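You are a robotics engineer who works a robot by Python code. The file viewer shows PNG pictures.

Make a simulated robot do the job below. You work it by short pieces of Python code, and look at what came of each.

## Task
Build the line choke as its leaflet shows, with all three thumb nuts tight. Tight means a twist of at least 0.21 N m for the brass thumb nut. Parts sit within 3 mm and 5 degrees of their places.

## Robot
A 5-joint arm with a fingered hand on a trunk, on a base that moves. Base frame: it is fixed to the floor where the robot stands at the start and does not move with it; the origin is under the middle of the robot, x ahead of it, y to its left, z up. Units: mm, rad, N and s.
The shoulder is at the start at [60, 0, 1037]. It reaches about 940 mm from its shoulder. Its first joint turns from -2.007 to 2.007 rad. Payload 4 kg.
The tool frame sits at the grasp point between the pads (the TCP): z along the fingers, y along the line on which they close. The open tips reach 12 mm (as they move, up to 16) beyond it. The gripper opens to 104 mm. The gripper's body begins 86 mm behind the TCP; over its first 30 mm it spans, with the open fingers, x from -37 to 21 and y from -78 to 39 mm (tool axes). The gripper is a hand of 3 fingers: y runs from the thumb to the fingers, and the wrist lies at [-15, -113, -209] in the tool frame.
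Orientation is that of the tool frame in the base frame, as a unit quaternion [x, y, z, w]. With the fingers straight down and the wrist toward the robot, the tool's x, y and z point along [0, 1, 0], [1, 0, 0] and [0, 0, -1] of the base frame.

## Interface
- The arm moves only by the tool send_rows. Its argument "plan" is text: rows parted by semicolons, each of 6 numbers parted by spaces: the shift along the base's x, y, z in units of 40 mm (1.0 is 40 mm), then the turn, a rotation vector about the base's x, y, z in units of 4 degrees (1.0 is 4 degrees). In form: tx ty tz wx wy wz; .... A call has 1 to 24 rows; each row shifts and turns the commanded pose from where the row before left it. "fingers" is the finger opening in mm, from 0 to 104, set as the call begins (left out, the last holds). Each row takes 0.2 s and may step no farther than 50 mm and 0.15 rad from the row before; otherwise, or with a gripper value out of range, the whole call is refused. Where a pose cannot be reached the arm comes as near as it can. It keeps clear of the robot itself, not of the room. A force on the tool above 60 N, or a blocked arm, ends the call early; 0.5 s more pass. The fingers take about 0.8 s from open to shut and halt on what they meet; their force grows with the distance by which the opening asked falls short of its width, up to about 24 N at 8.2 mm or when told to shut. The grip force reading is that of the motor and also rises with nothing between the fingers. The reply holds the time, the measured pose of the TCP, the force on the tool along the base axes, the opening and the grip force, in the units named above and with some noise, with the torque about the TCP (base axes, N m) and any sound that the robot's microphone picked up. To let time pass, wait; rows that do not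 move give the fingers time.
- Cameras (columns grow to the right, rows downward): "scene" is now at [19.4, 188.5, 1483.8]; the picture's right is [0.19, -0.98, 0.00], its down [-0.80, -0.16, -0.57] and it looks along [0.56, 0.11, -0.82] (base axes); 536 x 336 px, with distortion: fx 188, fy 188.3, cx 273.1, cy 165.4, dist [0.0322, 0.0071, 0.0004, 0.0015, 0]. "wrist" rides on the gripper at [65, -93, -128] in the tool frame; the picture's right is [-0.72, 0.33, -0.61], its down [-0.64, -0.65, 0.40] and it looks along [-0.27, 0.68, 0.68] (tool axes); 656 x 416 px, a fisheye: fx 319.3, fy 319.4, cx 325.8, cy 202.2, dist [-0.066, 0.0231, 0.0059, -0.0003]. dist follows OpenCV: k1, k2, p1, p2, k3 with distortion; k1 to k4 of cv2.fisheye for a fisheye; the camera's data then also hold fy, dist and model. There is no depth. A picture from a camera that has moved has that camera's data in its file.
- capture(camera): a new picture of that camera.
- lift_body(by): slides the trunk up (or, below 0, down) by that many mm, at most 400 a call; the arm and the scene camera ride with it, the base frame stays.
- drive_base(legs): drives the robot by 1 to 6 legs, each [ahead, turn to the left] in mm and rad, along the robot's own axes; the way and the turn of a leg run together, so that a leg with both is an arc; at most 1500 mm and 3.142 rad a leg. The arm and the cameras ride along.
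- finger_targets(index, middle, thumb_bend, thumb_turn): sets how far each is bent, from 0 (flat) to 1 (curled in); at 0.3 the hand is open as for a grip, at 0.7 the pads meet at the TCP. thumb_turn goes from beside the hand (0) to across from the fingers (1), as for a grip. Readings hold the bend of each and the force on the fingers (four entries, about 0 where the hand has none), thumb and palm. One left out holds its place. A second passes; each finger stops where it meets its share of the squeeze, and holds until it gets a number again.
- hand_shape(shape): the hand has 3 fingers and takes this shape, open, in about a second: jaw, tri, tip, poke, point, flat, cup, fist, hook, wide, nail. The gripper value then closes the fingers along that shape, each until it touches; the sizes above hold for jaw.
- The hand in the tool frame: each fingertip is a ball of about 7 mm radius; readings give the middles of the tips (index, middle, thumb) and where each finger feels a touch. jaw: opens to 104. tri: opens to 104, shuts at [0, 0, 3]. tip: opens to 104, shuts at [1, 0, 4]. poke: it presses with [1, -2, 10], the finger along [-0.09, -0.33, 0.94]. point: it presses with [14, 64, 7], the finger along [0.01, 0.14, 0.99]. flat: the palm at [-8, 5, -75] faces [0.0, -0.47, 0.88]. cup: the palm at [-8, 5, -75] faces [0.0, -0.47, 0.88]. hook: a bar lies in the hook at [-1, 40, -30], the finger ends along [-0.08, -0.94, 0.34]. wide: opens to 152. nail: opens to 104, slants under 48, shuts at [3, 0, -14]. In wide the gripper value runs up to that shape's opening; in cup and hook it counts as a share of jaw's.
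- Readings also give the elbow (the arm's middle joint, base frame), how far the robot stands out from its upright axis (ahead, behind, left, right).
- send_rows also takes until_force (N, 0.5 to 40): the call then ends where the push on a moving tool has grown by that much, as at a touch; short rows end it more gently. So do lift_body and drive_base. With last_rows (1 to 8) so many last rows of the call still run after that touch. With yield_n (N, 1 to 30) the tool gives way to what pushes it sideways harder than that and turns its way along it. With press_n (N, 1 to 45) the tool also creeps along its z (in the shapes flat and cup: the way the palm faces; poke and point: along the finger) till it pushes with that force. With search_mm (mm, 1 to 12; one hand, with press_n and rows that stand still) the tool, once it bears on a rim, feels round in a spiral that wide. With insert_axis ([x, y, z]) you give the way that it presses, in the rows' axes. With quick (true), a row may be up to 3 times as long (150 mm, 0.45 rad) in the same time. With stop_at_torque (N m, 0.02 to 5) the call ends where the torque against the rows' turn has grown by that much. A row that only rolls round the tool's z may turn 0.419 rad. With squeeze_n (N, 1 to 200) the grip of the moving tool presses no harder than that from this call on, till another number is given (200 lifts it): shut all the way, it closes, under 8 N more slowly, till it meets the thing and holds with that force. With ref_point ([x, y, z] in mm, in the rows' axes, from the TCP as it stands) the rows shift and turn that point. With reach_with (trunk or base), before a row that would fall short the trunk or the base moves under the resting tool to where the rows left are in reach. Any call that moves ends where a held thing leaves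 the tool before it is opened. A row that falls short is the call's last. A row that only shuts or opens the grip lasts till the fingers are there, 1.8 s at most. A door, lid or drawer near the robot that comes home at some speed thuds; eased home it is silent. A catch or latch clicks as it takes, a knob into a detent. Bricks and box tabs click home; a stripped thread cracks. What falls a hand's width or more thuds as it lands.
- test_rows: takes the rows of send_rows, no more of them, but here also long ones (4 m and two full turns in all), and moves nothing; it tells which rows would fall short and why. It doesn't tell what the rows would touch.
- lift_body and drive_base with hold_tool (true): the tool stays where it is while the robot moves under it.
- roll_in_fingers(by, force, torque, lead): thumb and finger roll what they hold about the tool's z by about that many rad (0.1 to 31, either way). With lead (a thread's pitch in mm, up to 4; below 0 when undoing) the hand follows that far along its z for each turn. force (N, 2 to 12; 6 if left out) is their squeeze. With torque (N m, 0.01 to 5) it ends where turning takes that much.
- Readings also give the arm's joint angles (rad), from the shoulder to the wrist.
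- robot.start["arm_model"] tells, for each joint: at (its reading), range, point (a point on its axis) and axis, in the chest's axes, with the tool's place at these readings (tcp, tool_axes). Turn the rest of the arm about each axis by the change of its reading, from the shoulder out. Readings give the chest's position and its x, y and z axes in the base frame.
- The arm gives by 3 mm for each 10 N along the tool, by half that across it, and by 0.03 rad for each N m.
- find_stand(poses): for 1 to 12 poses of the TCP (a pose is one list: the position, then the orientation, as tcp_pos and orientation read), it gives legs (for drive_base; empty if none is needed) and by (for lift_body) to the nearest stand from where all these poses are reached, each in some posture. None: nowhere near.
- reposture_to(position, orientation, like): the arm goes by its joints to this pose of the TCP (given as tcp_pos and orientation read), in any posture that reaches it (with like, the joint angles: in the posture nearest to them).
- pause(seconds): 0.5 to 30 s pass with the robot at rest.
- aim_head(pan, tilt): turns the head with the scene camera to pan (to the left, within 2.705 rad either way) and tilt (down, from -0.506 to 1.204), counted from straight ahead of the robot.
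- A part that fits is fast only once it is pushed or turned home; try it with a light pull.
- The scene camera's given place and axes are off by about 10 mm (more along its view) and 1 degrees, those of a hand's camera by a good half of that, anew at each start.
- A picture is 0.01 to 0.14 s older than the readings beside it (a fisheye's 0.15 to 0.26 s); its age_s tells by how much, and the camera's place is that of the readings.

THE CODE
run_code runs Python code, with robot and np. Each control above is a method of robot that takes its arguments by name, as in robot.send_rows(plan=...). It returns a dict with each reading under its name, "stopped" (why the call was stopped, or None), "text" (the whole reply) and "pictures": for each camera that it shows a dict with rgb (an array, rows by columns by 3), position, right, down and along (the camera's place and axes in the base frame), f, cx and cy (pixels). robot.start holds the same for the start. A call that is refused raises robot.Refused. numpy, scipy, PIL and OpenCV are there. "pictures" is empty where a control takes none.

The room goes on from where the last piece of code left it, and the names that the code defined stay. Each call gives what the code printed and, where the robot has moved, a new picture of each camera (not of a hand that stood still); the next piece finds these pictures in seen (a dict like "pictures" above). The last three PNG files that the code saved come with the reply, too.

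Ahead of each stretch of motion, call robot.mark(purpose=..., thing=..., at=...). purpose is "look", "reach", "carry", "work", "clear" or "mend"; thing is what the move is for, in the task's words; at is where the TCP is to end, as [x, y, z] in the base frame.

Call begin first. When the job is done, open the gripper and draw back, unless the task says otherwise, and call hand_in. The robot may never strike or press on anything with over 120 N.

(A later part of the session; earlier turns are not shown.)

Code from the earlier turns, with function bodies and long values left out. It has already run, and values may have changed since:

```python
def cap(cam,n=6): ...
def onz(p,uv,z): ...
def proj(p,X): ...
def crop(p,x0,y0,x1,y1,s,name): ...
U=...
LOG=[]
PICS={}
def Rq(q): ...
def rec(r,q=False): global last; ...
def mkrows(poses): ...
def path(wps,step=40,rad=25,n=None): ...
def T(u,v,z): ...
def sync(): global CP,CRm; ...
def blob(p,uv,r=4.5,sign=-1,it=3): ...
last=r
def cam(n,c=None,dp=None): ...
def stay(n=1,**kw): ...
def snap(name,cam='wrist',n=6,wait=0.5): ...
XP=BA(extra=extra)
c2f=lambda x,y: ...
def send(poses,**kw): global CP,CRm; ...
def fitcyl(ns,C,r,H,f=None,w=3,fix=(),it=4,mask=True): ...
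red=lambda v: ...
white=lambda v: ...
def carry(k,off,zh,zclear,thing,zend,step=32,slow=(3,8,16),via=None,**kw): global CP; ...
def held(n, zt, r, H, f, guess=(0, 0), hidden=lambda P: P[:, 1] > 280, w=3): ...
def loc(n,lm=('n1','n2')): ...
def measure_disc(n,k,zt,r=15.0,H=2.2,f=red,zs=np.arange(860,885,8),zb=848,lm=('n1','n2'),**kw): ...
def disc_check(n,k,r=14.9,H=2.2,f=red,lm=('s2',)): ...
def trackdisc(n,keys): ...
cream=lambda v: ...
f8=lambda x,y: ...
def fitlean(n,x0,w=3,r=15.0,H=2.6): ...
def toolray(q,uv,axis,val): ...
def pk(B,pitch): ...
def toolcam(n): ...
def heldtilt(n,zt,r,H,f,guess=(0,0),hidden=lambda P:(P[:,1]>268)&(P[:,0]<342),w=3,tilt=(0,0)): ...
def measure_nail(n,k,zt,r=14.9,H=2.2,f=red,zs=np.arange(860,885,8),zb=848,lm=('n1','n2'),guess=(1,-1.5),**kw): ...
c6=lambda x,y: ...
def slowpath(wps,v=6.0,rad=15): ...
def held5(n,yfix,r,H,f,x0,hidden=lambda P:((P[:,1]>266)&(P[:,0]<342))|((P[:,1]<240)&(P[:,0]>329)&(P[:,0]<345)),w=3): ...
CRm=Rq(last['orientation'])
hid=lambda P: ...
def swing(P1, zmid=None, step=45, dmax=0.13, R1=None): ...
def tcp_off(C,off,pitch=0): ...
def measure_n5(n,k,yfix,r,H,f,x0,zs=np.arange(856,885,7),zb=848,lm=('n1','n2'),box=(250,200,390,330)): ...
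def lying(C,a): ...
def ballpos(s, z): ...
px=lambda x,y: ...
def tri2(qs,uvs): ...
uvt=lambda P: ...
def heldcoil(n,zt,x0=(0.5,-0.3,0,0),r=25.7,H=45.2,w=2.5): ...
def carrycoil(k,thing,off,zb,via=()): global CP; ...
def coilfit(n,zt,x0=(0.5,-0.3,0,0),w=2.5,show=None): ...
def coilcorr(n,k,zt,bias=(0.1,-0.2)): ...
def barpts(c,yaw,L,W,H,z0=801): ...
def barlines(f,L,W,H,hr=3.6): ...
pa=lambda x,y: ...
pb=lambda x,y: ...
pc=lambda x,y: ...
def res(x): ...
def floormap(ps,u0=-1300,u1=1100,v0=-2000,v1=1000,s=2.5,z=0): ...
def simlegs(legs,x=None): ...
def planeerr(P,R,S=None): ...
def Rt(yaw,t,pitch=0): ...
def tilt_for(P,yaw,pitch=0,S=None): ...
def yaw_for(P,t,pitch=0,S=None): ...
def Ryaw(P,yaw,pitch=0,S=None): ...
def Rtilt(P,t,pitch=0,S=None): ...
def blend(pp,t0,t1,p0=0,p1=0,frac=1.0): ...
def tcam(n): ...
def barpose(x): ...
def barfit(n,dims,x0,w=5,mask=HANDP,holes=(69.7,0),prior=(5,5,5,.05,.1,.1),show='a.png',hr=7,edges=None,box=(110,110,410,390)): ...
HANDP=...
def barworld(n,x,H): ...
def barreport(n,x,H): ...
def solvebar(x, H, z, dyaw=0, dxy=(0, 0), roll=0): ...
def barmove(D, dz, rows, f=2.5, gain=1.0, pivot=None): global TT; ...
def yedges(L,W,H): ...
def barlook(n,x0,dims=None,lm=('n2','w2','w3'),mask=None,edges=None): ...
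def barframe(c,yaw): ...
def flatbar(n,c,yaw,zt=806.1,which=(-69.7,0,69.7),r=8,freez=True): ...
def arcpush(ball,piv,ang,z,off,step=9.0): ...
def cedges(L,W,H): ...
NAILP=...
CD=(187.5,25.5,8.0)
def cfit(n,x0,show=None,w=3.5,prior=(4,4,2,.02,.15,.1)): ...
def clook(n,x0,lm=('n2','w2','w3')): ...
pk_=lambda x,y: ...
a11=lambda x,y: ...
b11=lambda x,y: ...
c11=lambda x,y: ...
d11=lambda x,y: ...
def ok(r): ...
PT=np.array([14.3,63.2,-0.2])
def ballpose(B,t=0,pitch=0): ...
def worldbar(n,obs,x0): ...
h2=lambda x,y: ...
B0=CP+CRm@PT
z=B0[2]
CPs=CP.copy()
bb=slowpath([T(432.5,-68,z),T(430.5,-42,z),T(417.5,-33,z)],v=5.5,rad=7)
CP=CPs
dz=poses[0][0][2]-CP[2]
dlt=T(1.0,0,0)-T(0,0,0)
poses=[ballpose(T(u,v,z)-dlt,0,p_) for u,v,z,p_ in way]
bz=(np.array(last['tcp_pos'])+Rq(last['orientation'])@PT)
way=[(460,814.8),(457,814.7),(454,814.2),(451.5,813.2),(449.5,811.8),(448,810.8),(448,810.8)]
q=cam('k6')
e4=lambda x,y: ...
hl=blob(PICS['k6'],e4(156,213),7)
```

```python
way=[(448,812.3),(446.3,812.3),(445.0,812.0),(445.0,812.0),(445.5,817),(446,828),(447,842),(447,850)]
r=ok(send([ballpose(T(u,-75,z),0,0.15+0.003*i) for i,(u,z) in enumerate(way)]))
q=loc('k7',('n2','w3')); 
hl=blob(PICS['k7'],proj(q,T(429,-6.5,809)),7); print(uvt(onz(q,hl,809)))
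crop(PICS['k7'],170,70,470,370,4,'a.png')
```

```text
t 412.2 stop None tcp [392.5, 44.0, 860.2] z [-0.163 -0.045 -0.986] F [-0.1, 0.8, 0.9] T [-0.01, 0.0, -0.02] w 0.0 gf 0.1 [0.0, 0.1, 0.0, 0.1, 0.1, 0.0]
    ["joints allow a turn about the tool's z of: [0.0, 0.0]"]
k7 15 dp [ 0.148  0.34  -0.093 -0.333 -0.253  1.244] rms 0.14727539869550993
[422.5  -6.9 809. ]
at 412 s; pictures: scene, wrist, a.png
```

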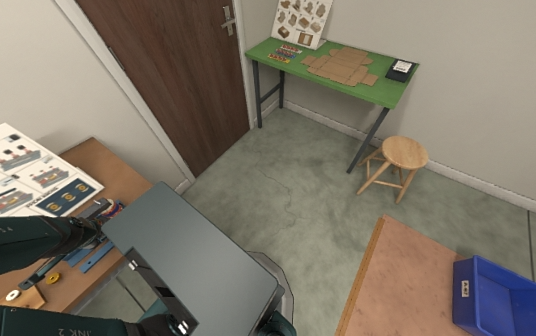

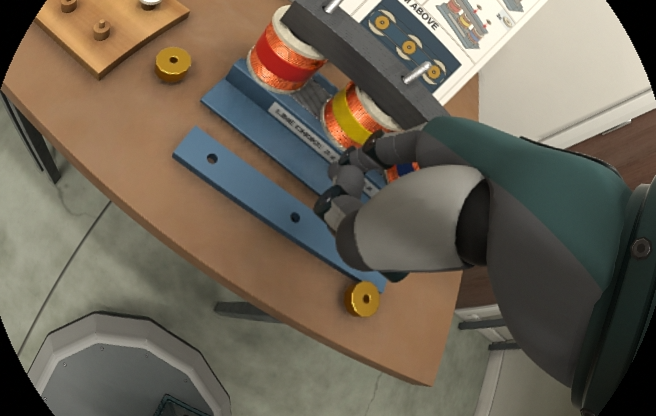

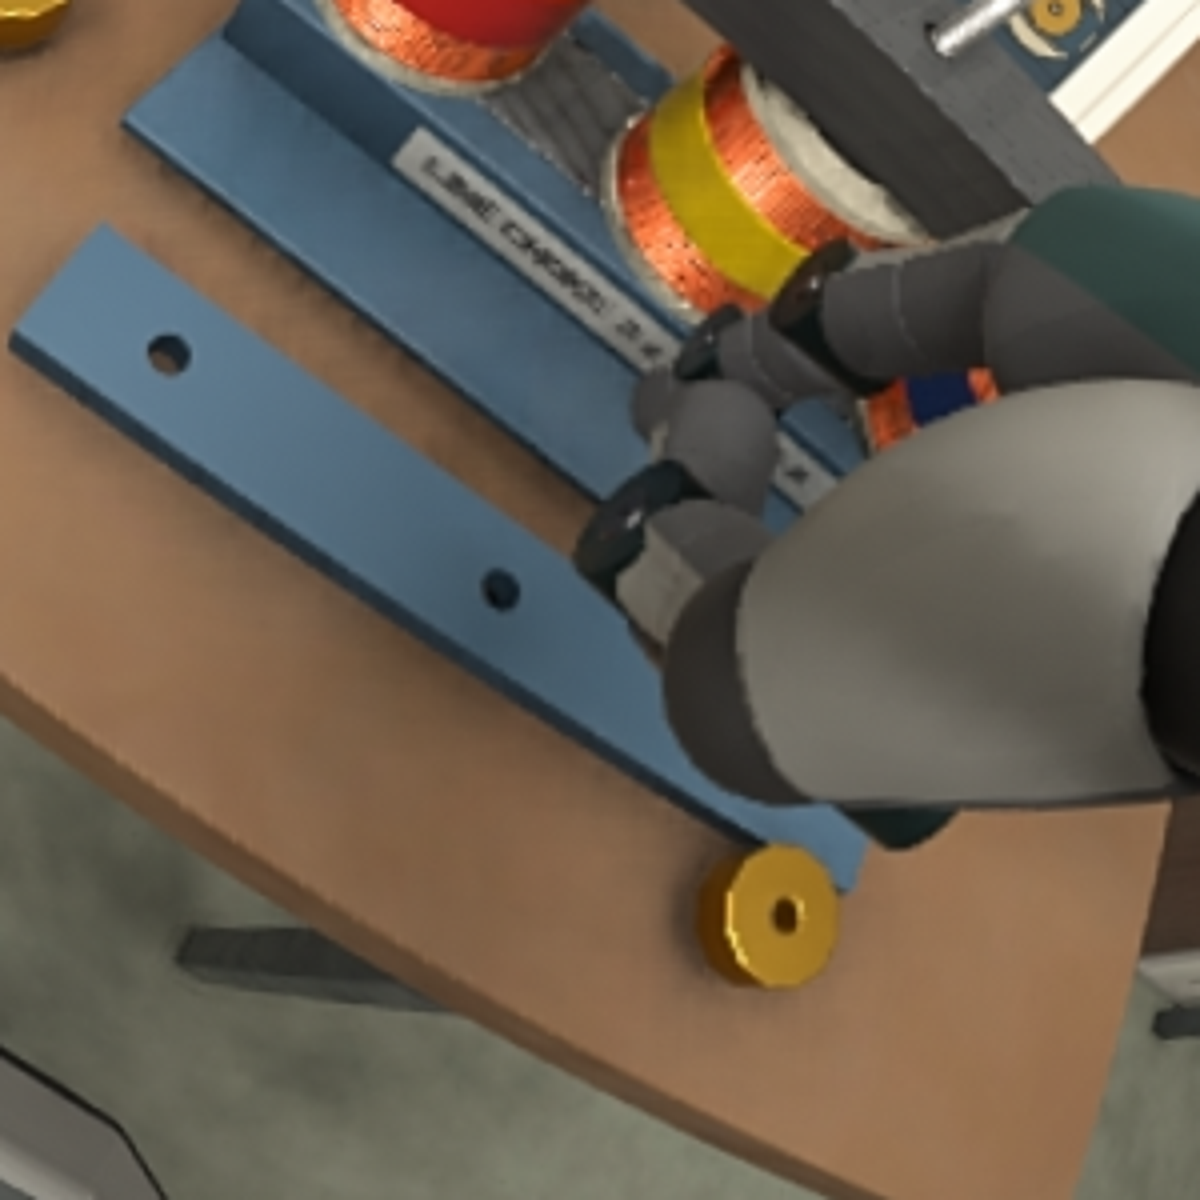

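```python
xb3=flatbar('k7',T(426,-76.5,0)[:2],np.radians(18.78+93),zt=809,which=(69.7,0),freez=False)
robot.mark(purpose='reach',thing='clamp bar',at=[xb3[0],xb3[1],812.5])
r=robot.hand_shape(shape='tri'); rec(r); ok(r)
t=np.radians(-2.2); pt=-0.02
Rg=Rtilt(np.r_[xb3[:2],812],t,pt); print('yaw mismatch',np.degrees(np.arctan2(Rg[1,1],Rg[0,1])-xb3[2]+np.pi/2))
G=np.r_[xb3[:2],809]-Rg@[-0.3,0,3.5]-(cam('k7')['P']-CP)*[1,1,0]*0.6; print(G)
pp=[CP+(G+[0,0,42]-CP)*s for s in (0.15,0.4,0.7,0.92)]+[G+[0,0,z] for z in (36,26,17,12,10)]
poses=blend(pp,0,t,0.17,pt,frac=0.55); print(robot.test_rows(plan=mkrows(poses+[(G,Rg)]))['text'])
r=ok(send(poses,fingers=34,squeeze_n=8)); print(last['fingertips'])
def cfit(n,x0,show=None,w=3.5,prior=(4,4,2,.02,.15,.1),mask=None): return barfit(n,CD,np.array(x0,float),mask=HANDP if mask is None else mask,holes=(69.7,0),edges=cedges(*CD),w=w,prior=prior,show=show,hr=7,box=(130,100,440,390))
snap('k8'); xc=cfit('k8',[0,0,13.5,0.02,0.04,-0.05],show='a.png',w=5)
```

```text
bar at [424.7 -76.6 809. ] yaw rel U 91.9 res 0.11
t 413.1 stop None tcp [392.4, 44.0, 860.0] z [-0.163 -0.045 -0.986] F [0.0, -0.5, 0.8] T [0.01, 0.0, 0.0] w 95.3 gf 0.1 [0.0, 0.0, 0.0, 0.1, 0.0, 0.0]
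yaw mismatch -1.4518296567108082
[425.736  64.48  812.485]
every row is in reach
fingertips at the last pose, as now bent (base frame): [[479.0, 92.0, 809.0], [482.0, 74.0, 809.0], [377.0, 47.0, 807.0]]
t 415.4 stop None tcp [426.4, 64.5, 823.2] z [ 0.026 -0.033 -0.999] F [0.0, 0.3, -0.1] T [-0.02, -0.01, -0.01] w 34.8 gf 0.1 [0.0, 0.0, 0.0, 0.0, 0.1, 0.0]
    ["joints allow a turn about the tool's z of: [0.0, 0.0]"]
[[9.2, 24.3, 3.2], [-9.5, 25.0, 3.9], [-0.3, -24.9, 3.2]]
bar [-0.48 -0.07 14.98] rot deg [-0.61  2.54 -1.7 ] res 0.11 [59, 55, 12, 54, 12] [array([-0. ,  0.4]), array([0., 0.])]
at 415 s; pictures: scene, wrist, a.png
```

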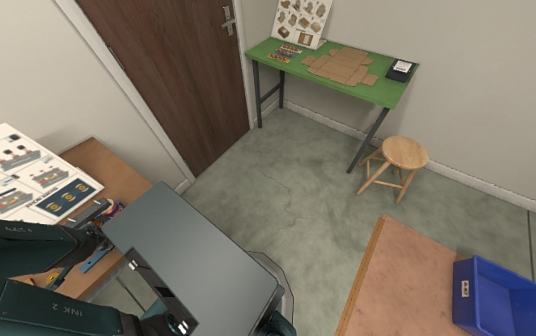

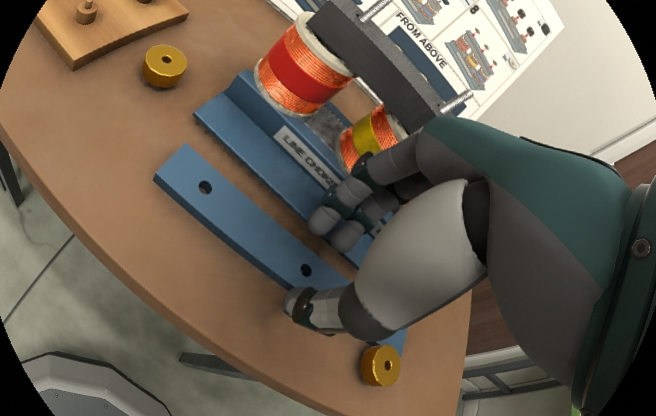

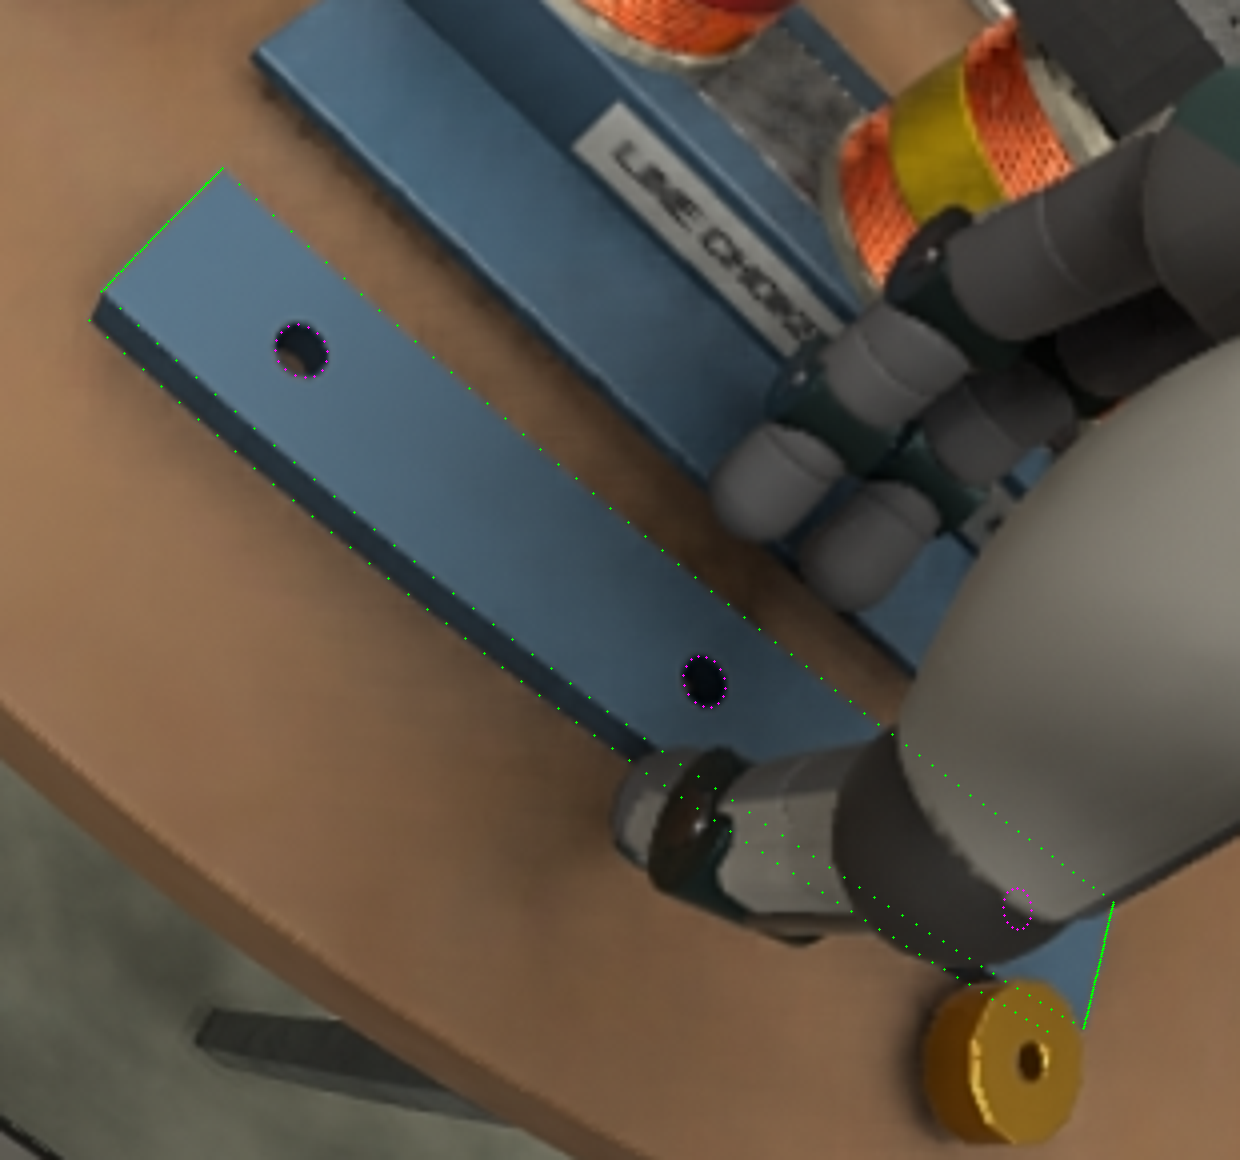

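```python
a=CP-0.5*np.r_[U[:2],0]
pp=[a+[0,0,-z] for z in (2,5.5,8.5,10.3,11.2,11.2)]
r=ok(send([(p,Rtilt(p,t,pt)) for p in pp],fingers=30.3)); print(last['fingertips'],last.get('touch'))
snap('k9',wait=0.2); xc=cfit('k9',xc-[0,0,11,0,0,0])
```

```text
t 416.8 stop None tcp [428.0, 63.9, 812.0] z [ 0.03  -0.031 -0.999] F [-1.7, 0.5, 5.6] T [-0.01, 0.02, 0.03] w 31.1 gf 0.0 [0.1, 2.0, 0.1, 0.0, 3.6, 0.0]
    ['touch: [-, [-8.9, 29.2, 6.0], [4.6, -25.7, 11.8]]', "joints allow a turn about the tool's z of: [0.0, 0.0]"]
[[8.3, 21.7, 4.1], [-8.9, 20.9, 3.0], [-0.5, -23.1, 2.3]] [None, [-8.9, 29.2, 6.0], [4.6, -25.7, 11.8]]
bar [-0.76 -0.3   4.56] rot deg [-0.7   2.46 -1.68] res 0.13 [60, 56, 12, 54, 12] [array([-0.1,  0.3]), array([0.1, 0. ])]
at 417 s; pictures: scene, wrist
```

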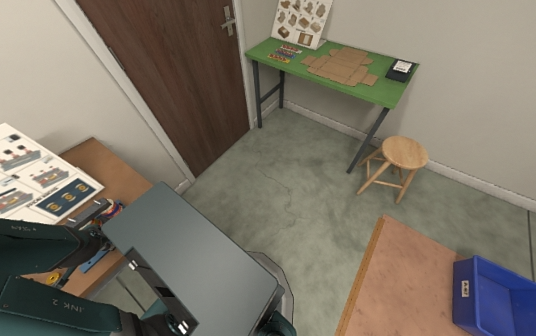

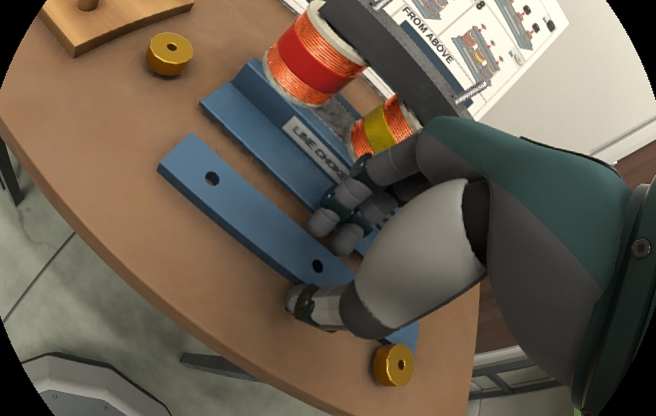

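```python
r=stay(2,fingers=0,squeeze_n=9); print(last['fingertips'],last.get('touch'))
r=stay(2); print(last['fingertips'],last.get('touch'))
snap('l0',wait=0.2); xc=cfit('l0',xc)
assert last['gripper_force']>7
robot.mark(purpose='carry',thing='clamp bar',at=[504.6,96.9,906])
P0=CP.copy(); pp=[P0+[0,0,z] for z in (1.5,3.5,6.5,10,13.5,16,17)]
r=send([(p,Rtilt(p,t,pt)) for p in pp]); print(last['fingertips'],last.get('touch'))
snap('l1'); xc=cfit('l1',xc,show='a.png',w=5)
```

```text
t 418.1 stop None tcp [426.8, 65.8, 811.4] z [ 0.026 -0.033 -0.999] F [-2.2, -0.7, 5.8] T [-0.02, 0.18, 0.02] w 22.0 gf 9.1 [3.2, 3.4, 0.0, 0.0, 11.1, 0.1]
    ['mean force: [-1.57, -0.32, 5.72]', 'touch: [[8.1, 11.6, 4.1], [-8.9, 11.4, 4.6], [1.0, -18.5, 7.4]]', "joints allow a turn about the tool's z of: [0.0, 0.0]"]
[[9.2, 16.1, 4.7], [-9.1, 16.6, 3.7], [-1.2, -20.1, 3.2]] [[8.1, 11.6, 4.1], [-8.9, 11.4, 4.6], [1.0, -18.5, 7.4]]
t 418.7 stop None tcp [426.9, 65.8, 811.4] z [ 0.026 -0.033 -0.999] F [-2.5, -1.7, 4.6] T [-0.02, 0.1, -0.01] w 21.2 gf 8.3 [3.4, 3.3, 0.1, 0.0, 10.9, 0.0]
    ['mean force: [-2.04, -1.33, 4.94]', 'touch: [[8.1, 11.6, 3.6], [-8.9, 12.1, 5.7], [0.9, -18.3, 6.9]]', "joints allow a turn about the tool's z of: [0.0, 0.0]"]
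[[8.0, 16.0, 3.8], [-9.1, 16.6, 3.7], [0.1, -20.2, 3.2]] [[8.1, 11.6, 3.6], [-8.9, 12.1, 5.7], [0.9, -18.3, 6.9]]
bar [-0.34  2.15  6.49] rot deg [15.22  0.86 -2.36] res 0.38 [62, 15, 12, 54, 12] [array([ 3. , -5.3]), array([-0.1, -5.9])]
t 420.3 stop stopped in row 6: the held thing left the tool; the commanded pose is now the measured one tcp [426.0, 64.7, 821.9] z [ 0.028 -0.032 -0.999] F [0.0, 0.7, -0.9] T [-0.01, 0.03, 0.0] w 7.2 gf 0.1 [0.1, 0.0, 0.1, 0.0, 0.0, 0.0]
    ["joints allow a turn about the tool's z of: [0.0, 0.0]", 'stopped in row 6: the held thing left the tool; the commanded pose is now the measured one']
[[9.1, 11.1, 3.5], [-9.1, 10.1, 4.3], [-1.1, -11.8, 2.2]] None
bar [-1.67  4.27  8.36] rot deg [ 6.57  3.21 -2.6 ] res 0.65 [37, 11, 8, 12, 1] [array([-9.5,  2.2]), array([-0.1,  1.1])]
at 420 s; pictures: scene, wrist, a.png
```

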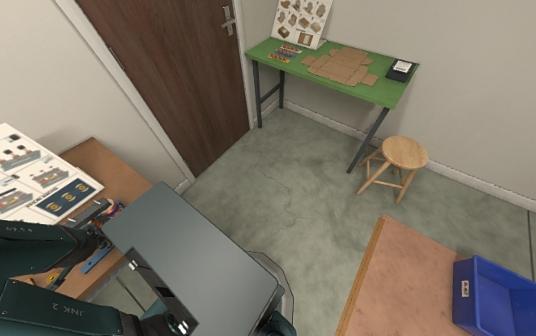

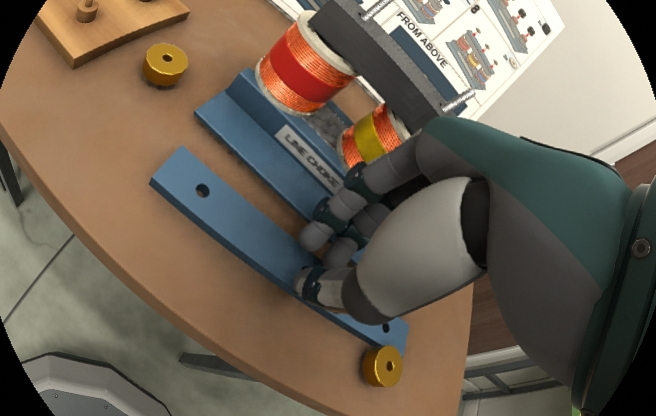

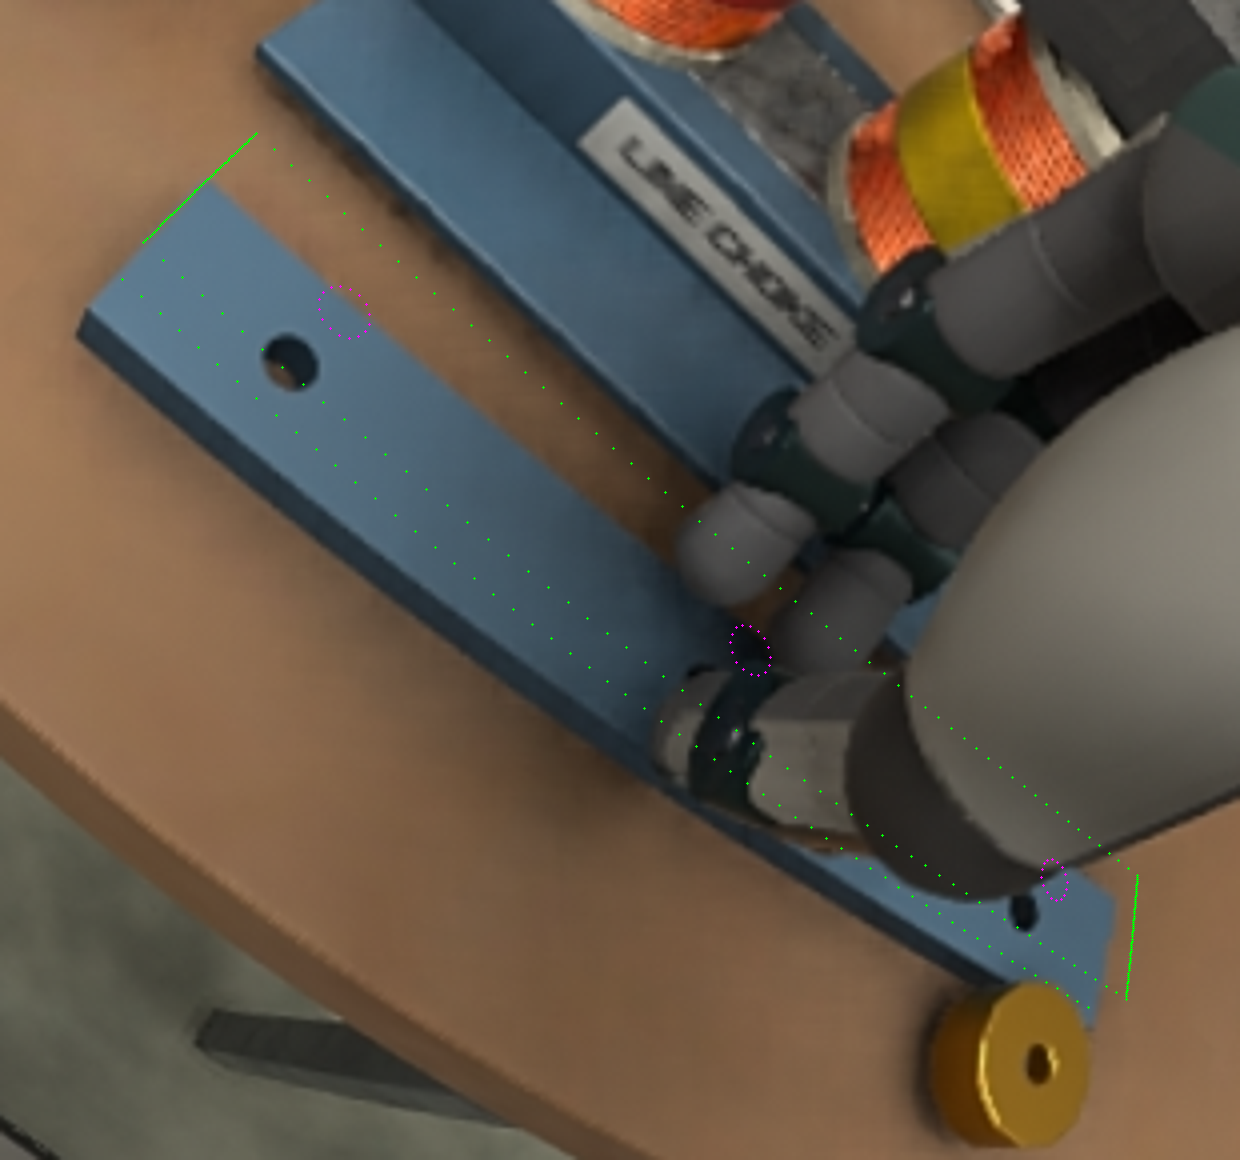

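```python
q=loc('l2',('n2',)); 
uvs=[blob(PICS['l2'],np.array(u_,float),r_) for u_,r_ in (((202.5,190),9),((385.5,327.5),6))]
Hs=[onz(q,u_,809) for u_ in uvs]; print([uvt(h) for h in Hs],np.linalg.norm(Hs[0]-Hs[1]))
N3=onz(q,blob(PICS['l2'],np.array([389.5,366.]),7),815.4); print(uvt(N3),uvt(XP['n3']),uvt(q['P']),uvt(CP))
cbar=np.mean(Hs,0); ybar=np.arctan2(*(Hs[0]-Hs[1])[1::-1]); print(uvt(cbar),np.degrees(ybar)-108.78)
```

```text
l2 26 dp [0.302 0.749 0.234 0.034 0.521 0.545] rms 0.07494200228592046
[array([419. ,  -6.8, 809. ]), array([ 427.2, -145.1,  809. ])] 138.54036901153003
[ 400.4 -151.7  815.4] [ 401.4 -151.   815.4] [424.8 -75.4 822.2] [424.2 -75.9 821.9]
[423.1 -76.  809. ] 3.408625989171796
at 420 s; pictures: none, as the robot has not moved
```

```python
robot.mark(purpose='mend',thing='clamp bar',at=[cbar[0],cbar[1],793])
r=robot.lift_body(by=50); rec(r); ok(r); sync()
t=np.radians(-4.3)
pp=path([T(397,-77,845)],step=20)
r=ok(send(blend(pp,np.radians(-2.2),t,-0.02,0)))
r=robot.hand_shape(shape='nail'); rec(r); ok(r)
r=ok(stay(1,fingers=31,squeeze_n=6)); print(last['fingertips'])
q=loc('l3',('n2','w3')); 
Rg=Rtilt(np.r_[cbar[:2],794],t); print('yaw mismatch',np.degrees(np.arctan2(Rg[1,1],Rg[0,1])-ybar+np.pi/2),q['P']-CP)
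G=np.r_[cbar[:2],808.5]-Rg@[1.0,-0.3,-15]-(q['P']-CP)*[1,1,0]*0.6; print(G)
pp=path([G+[0,0,26],G+[0,0,12]],step=16,rad=10)+[G+[0,0,8]]
r=ok(send([(p,Rtilt(p,t)) for p in pp]))
snap('l4'); xc=cfit('l4',[1,-0.3,-7,-0.01,0.075,0],mask=NAILP,show='a.png',w=5)
```

```text
t 421.6 stop None tcp [426.7, 64.8, 870.8] z [ 0.028 -0.032 -0.999] F [0.3, -0.2, 0.3] T [-0.02, 0.04, -0.03] w 0.0 gf 9.7 [0.0, 0.0, 0.0, 0.0, 0.0, 0.0]
t 422.8 stop None tcp [402.8, 53.5, 845.2] z [ 0.031 -0.072 -0.997] F [-1.2, 0.3, 0.1] T [0.0, 0.01, -0.01] w 0.0 gf 8.7 [0.0, 0.1, 0.1, 0.0, 0.1, 0.0]
    ["joints allow a turn about the tool's z of: [0.0, 0.0]"]
t 423.7 stop None tcp [403.0, 53.5, 845.3] z [ 0.031 -0.072 -0.997] F [0.2, -0.3, 0.2] T [0.0, 0.0, -0.06] w 96.0 gf 0.1 [0.0, 0.1, 0.1, 0.1, 0.0, 0.1]
t 426.0 stop None tcp [403.0, 53.5, 845.3] z [ 0.031 -0.072 -0.997] F [-0.2, -0.2, 0.0] T [0.0, 0.02, 0.02] w 31.5 gf 0.1 [0.0, 0.0, 0.1, 0.0, 0.0, 0.0]
    ['mean force: [0.16, -0.09, 0.3]', "joints allow a turn about the tool's z of: [0.0, 0.0]"]
[[1.6, 23.5, -13.9], [-8.9, -3.9, -46.5], [0.9, -23.8, -15.3]]
l3 42 dp [-0.36   1.072  0.345  0.079  0.523  0.595] rms 0.5820612537437171
yaw mismatch 0.115945664625654 [1.601 0.331 0.27 ]
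[425.137  62.199 793.617]
t 427.4 stop None tcp [426.7, 61.4, 802.1] z [ 0.028 -0.069 -0.997] F [-0.5, -0.9, 0.3] T [-0.03, -0.01, 0.02] w 31.5 gf 0.0 [0.0, 0.0, 0.1, 0.0, 0.0, 0.0]
    ["joints allow a turn about the tool's z of: [0.0, 0.0]"]
bar [ 0.64  0.3  -4.2 ] rot deg [-1.49  4.3   0.09] res 0.09 [53, 47, 12, 45, 10] [array([0. , 0.2]), array([ 0.1, -0.1])]
at 427 s; pictures: scene, wrist, a.png
```

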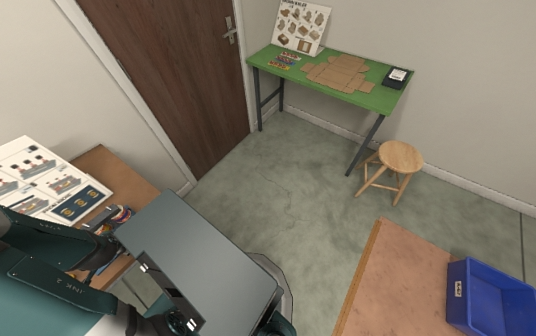

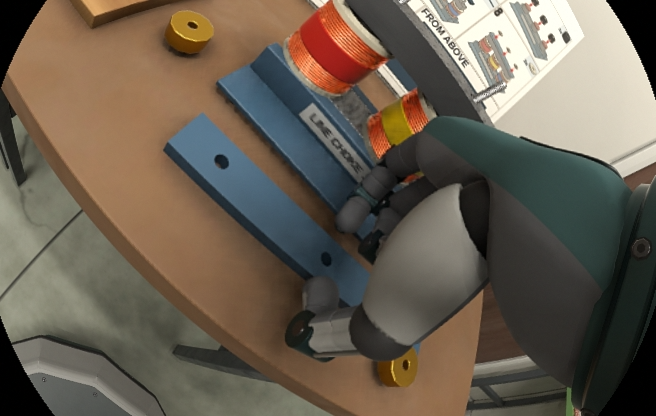

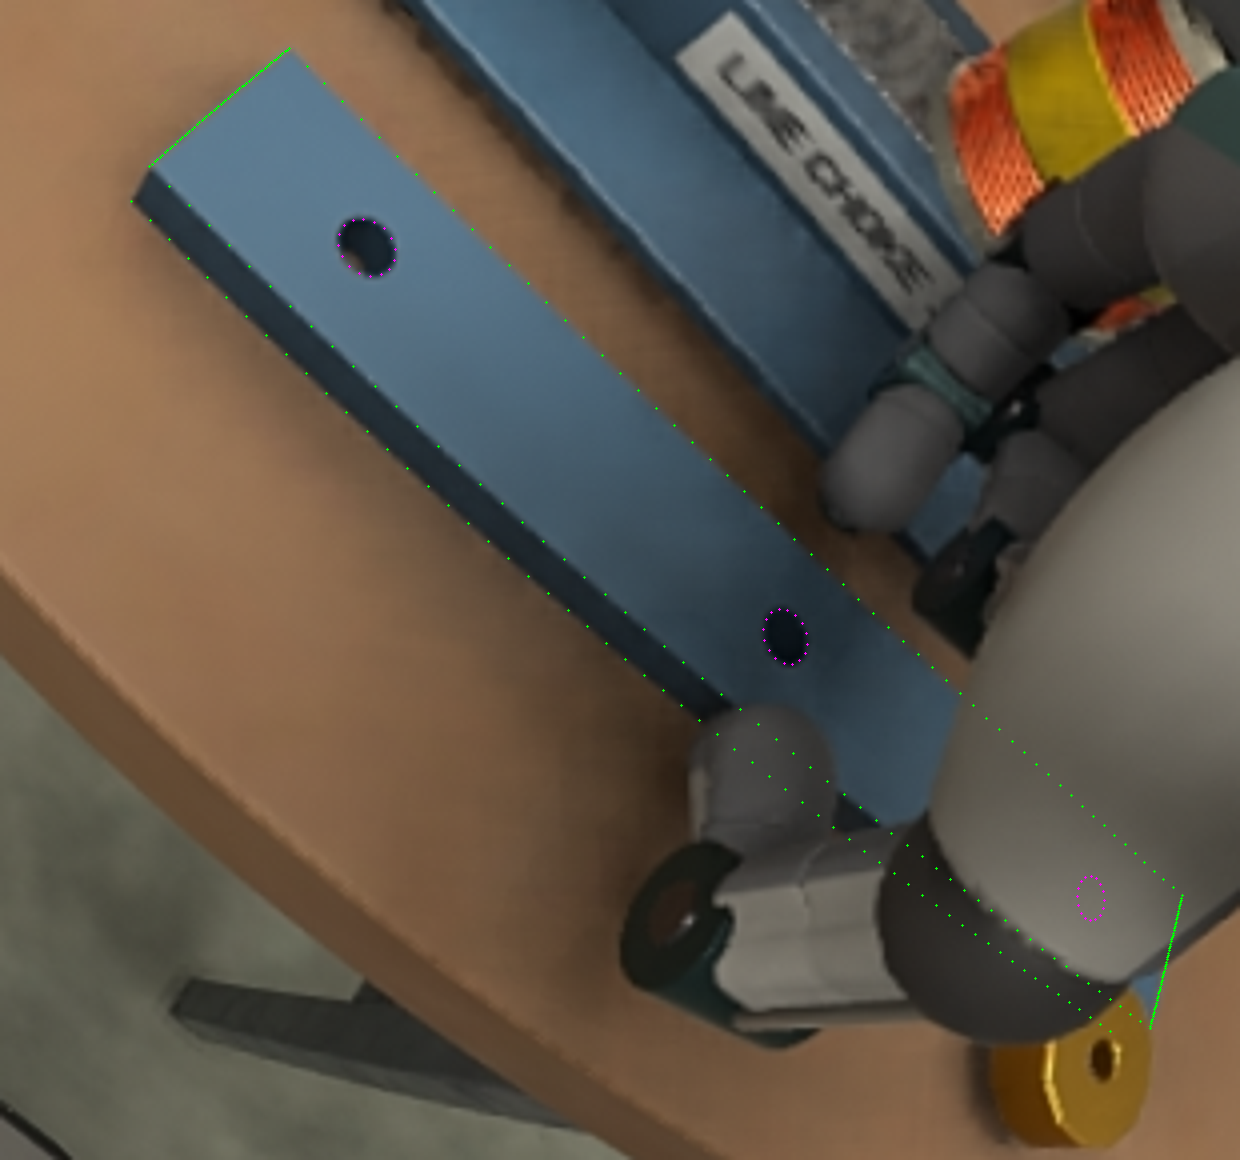

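```python
a=CP.copy(); pp=[a+[0,0,-z] for z in (3,6.5,9,10)]
r=ok(send([(p,Rtilt(p,t)) for p in pp]))
r=stay(3,press_n=3); print(last.get('touch'))
r=stay(7,fingers=0,squeeze_n=7,press_n=3); print(last['fingertips'],last.get('touch'))
snap('l5',wait=0.2); xc=cfit('l5',[1,0,-15,-0.02,0.075,0],mask=NAILP,w=4)
```

```text
t 428.6 stop None tcp [425.7, 62.4, 795.3] z [ 0.038 -0.065 -0.997] F [-1.2, 0.8, 10.4] T [0.12, -0.33, 0.04] w 32.1 gf 0.1 [10.7, 0.1, 0.0, 0.0, 0.0, 0.1]
    ['touch: [[1.5, 31.9, -11.5], -, -]', "joints allow a turn about the tool's z of: [0.0, 0.0]"]
t 429.4 stop None tcp [425.6, 62.1, 796.6] z [ 0.033 -0.068 -0.997] F [-1.0, -1.8, 5.0] T [0.06, -0.16, -0.06] w 30.8 gf 0.0 [5.4, 0.0, 0.1, 0.0, 0.0, 0.0]
    ['mean force: [-1.25, -0.77, 7.11]', 'touch: [[0.7, 32.7, -10.4], -, -]', "joints allow a turn about the tool's z of: [0.0, 0.0]"]
[[0.7, 32.7, -10.4], None, None]
t 431.7 stop None tcp [424.6, 63.4, 798.5] z [ 0.025 -0.07  -0.997] F [-0.2, 0.0, 4.1] T [-0.03, 0.05, 0.01] w 18.5 gf 6.7 [10.0, 0.0, 0.0, 0.0, 10.9, 0.0]
    ['mean force: [1.01, 0.47, 3.69]', 'touch: [[-0.7, 11.1, -8.0], -, [-1.3, -15.0, -7.9]]', "joints allow a turn about the tool's z of: [0.0, 0.0]"]
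[[3.3, 15.7, -11.4], [-9.2, -4.6, -52.5], [2.0, -20.5, -13.7]] [[-0.7, 11.1, -8.0], None, [-1.3, -15.0, -7.9]]
bar [ -0.58   1.18 -15.55] rot deg [-5.14  7.52 -1.68] res 0.46 [31, 15, 4, 1, 10] [array([-6.,  0.]), array([-0.1,  4.1])]
at 432 s; pictures: scene, wrist
```

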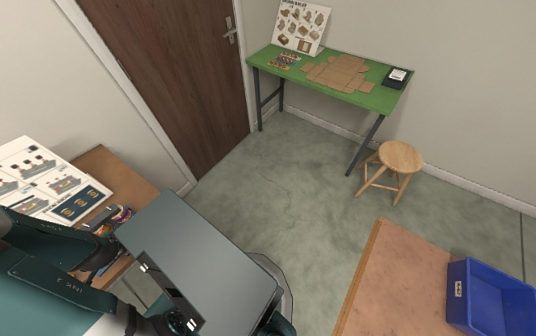

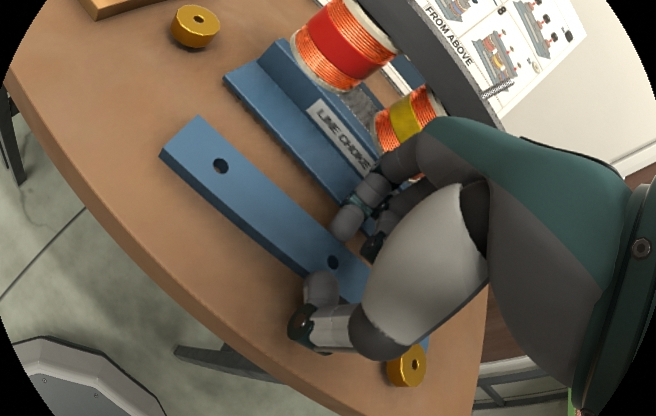

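```python
import inspect
from PIL import Image
pw=cap('wrist'); ps=cap('scene')
Image.fromarray(np.clip(pw['rgb'],0,255).astype(np.uint8)).resize((1312,832),Image.LANCZOS).save('/tmp/w.png')
Image.fromarray(np.clip(ps['rgb'],0,255).astype(np.uint8)).resize((1608,1008),Image.LANCZOS).save('/tmp/s.png')
```

```text
at 432 s; pictures: w.png, s.png
```

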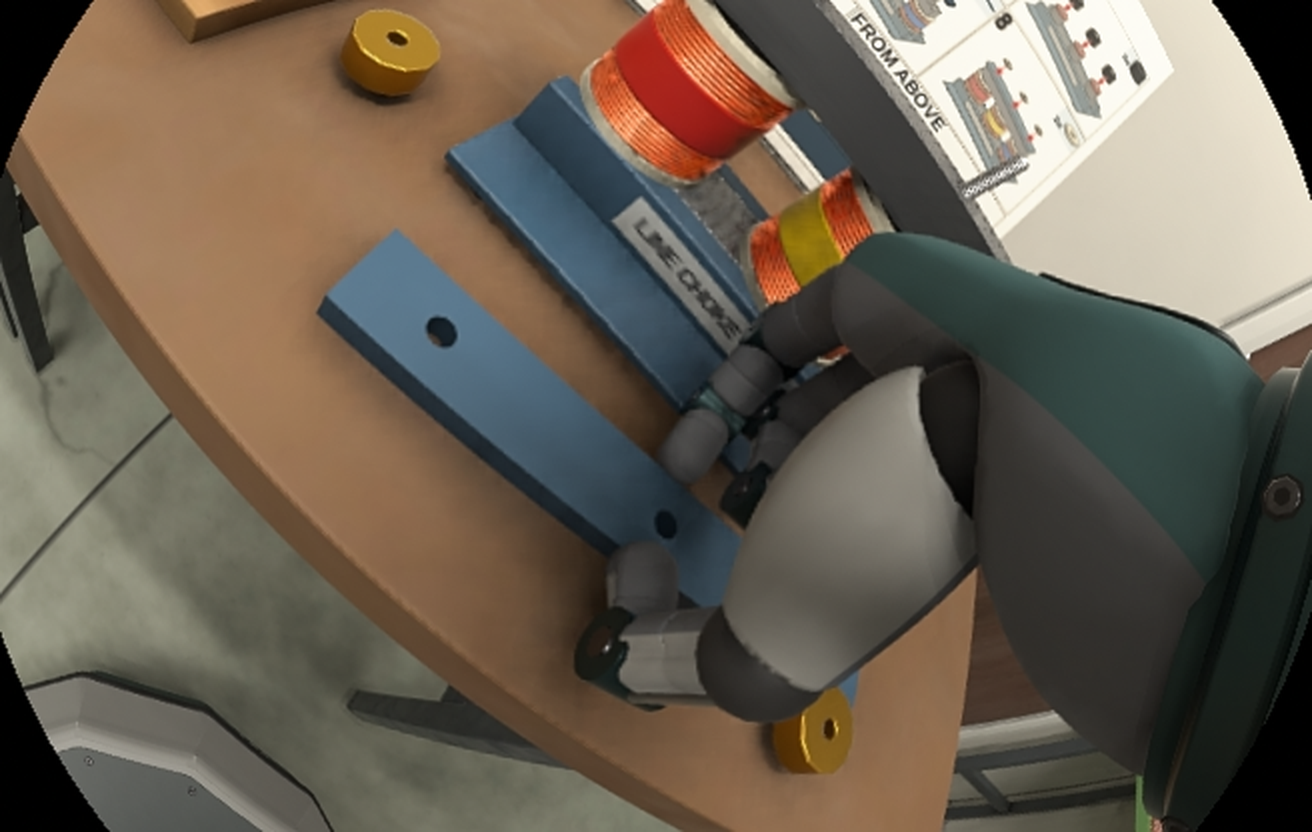

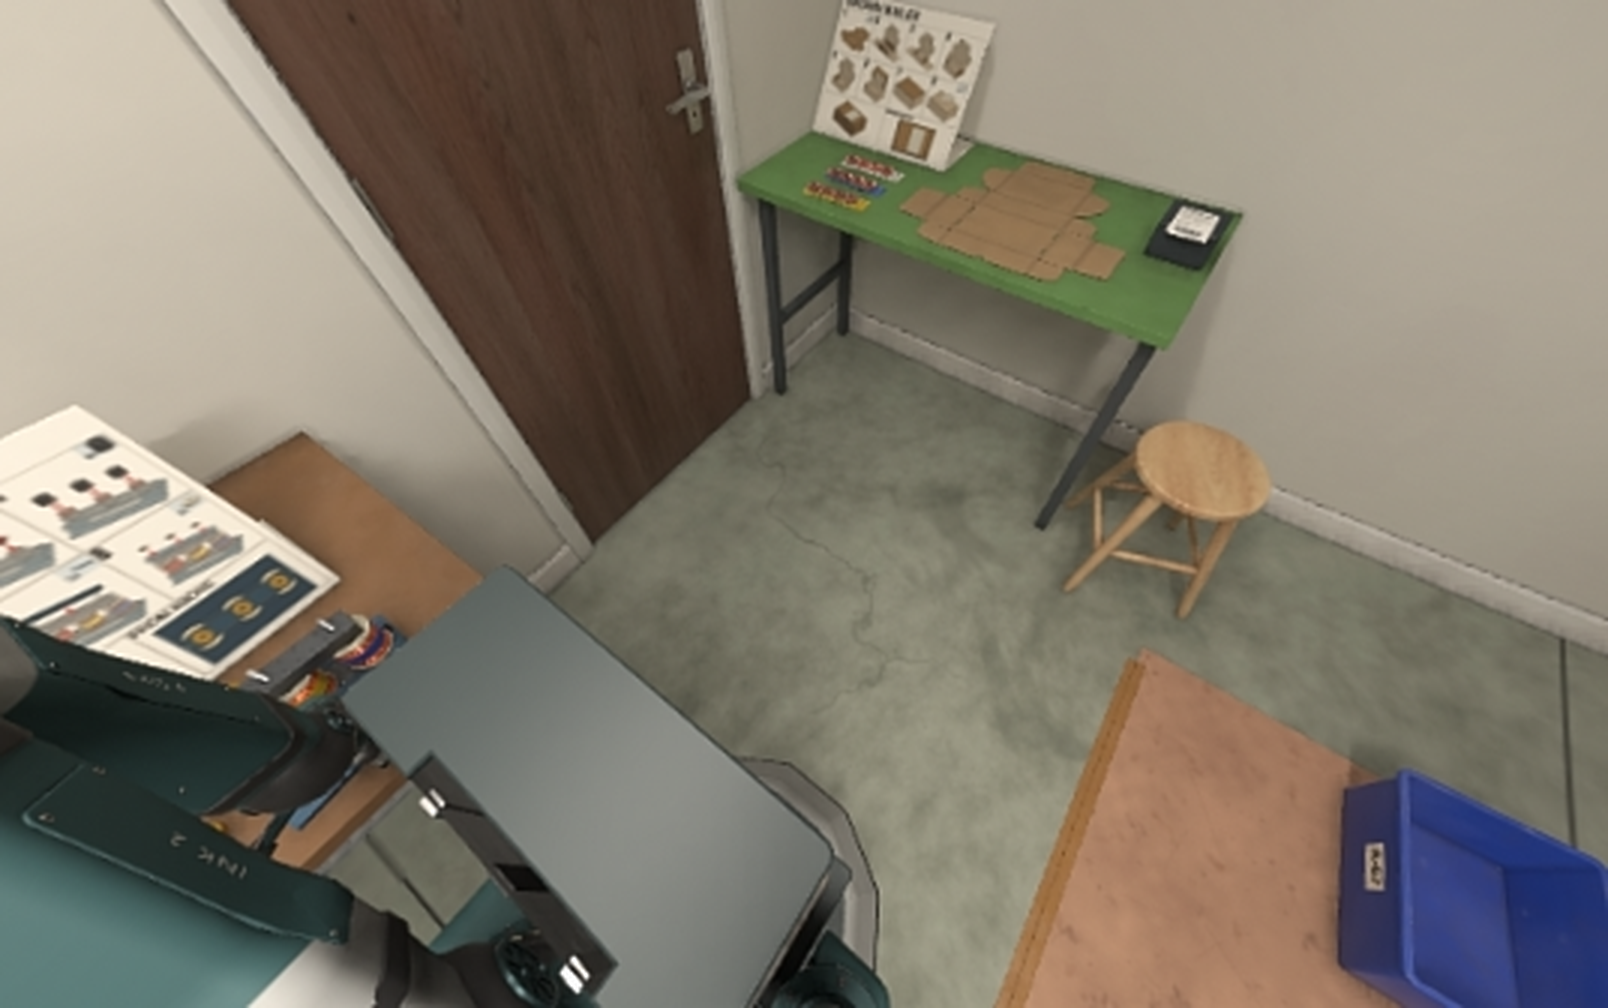

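```python
for i,l in enumerate(LOG):
    if l['time_s']>360:
        print(i,l['time_s'],uvt(np.array(l['tcp_pos'])),l.get('shape'),l['width'],'F',l['ft_force'],'ff',[l['finger forces'][k] for k in (0,1,4)],'tips',l['fingertips'][0],l['fingertips'][2],'touch',l['touch'],(l['stopped'] or '')[:50])
```

```text
174 360.7 [515.4 -68.1 906.7] tri 14.9 F [-1.9, 3.4, 0.6] ff [0.0, 0.0, 3.3] tips [8.0, 13.3, 4.2] [5.1, 1.3, -2.9] touch [None, None, [-2.4, -6.3, -9.1]] stopped in row 9: the force on the tool changed by
Traceback (most recent call last):
  File "code203", line 3, in <module>
    print(i,l['time_s'],uvt(np.array(l['tcp_pos'])),l.get('shape'),l['width'],'F',l['ft_force'],'ff',[l['finger forces'][k] for k in (0,1,4)],'tips',l['fingertips'][0],l['fingertips'][2],'touch',l['touch'],(l['stopped'] or '')[:50])
                                                                                                                                                                                                   ~^^^^^^^^^
KeyError: 'touch'
at 432 s; pictures: none, as the robot has not moved
```

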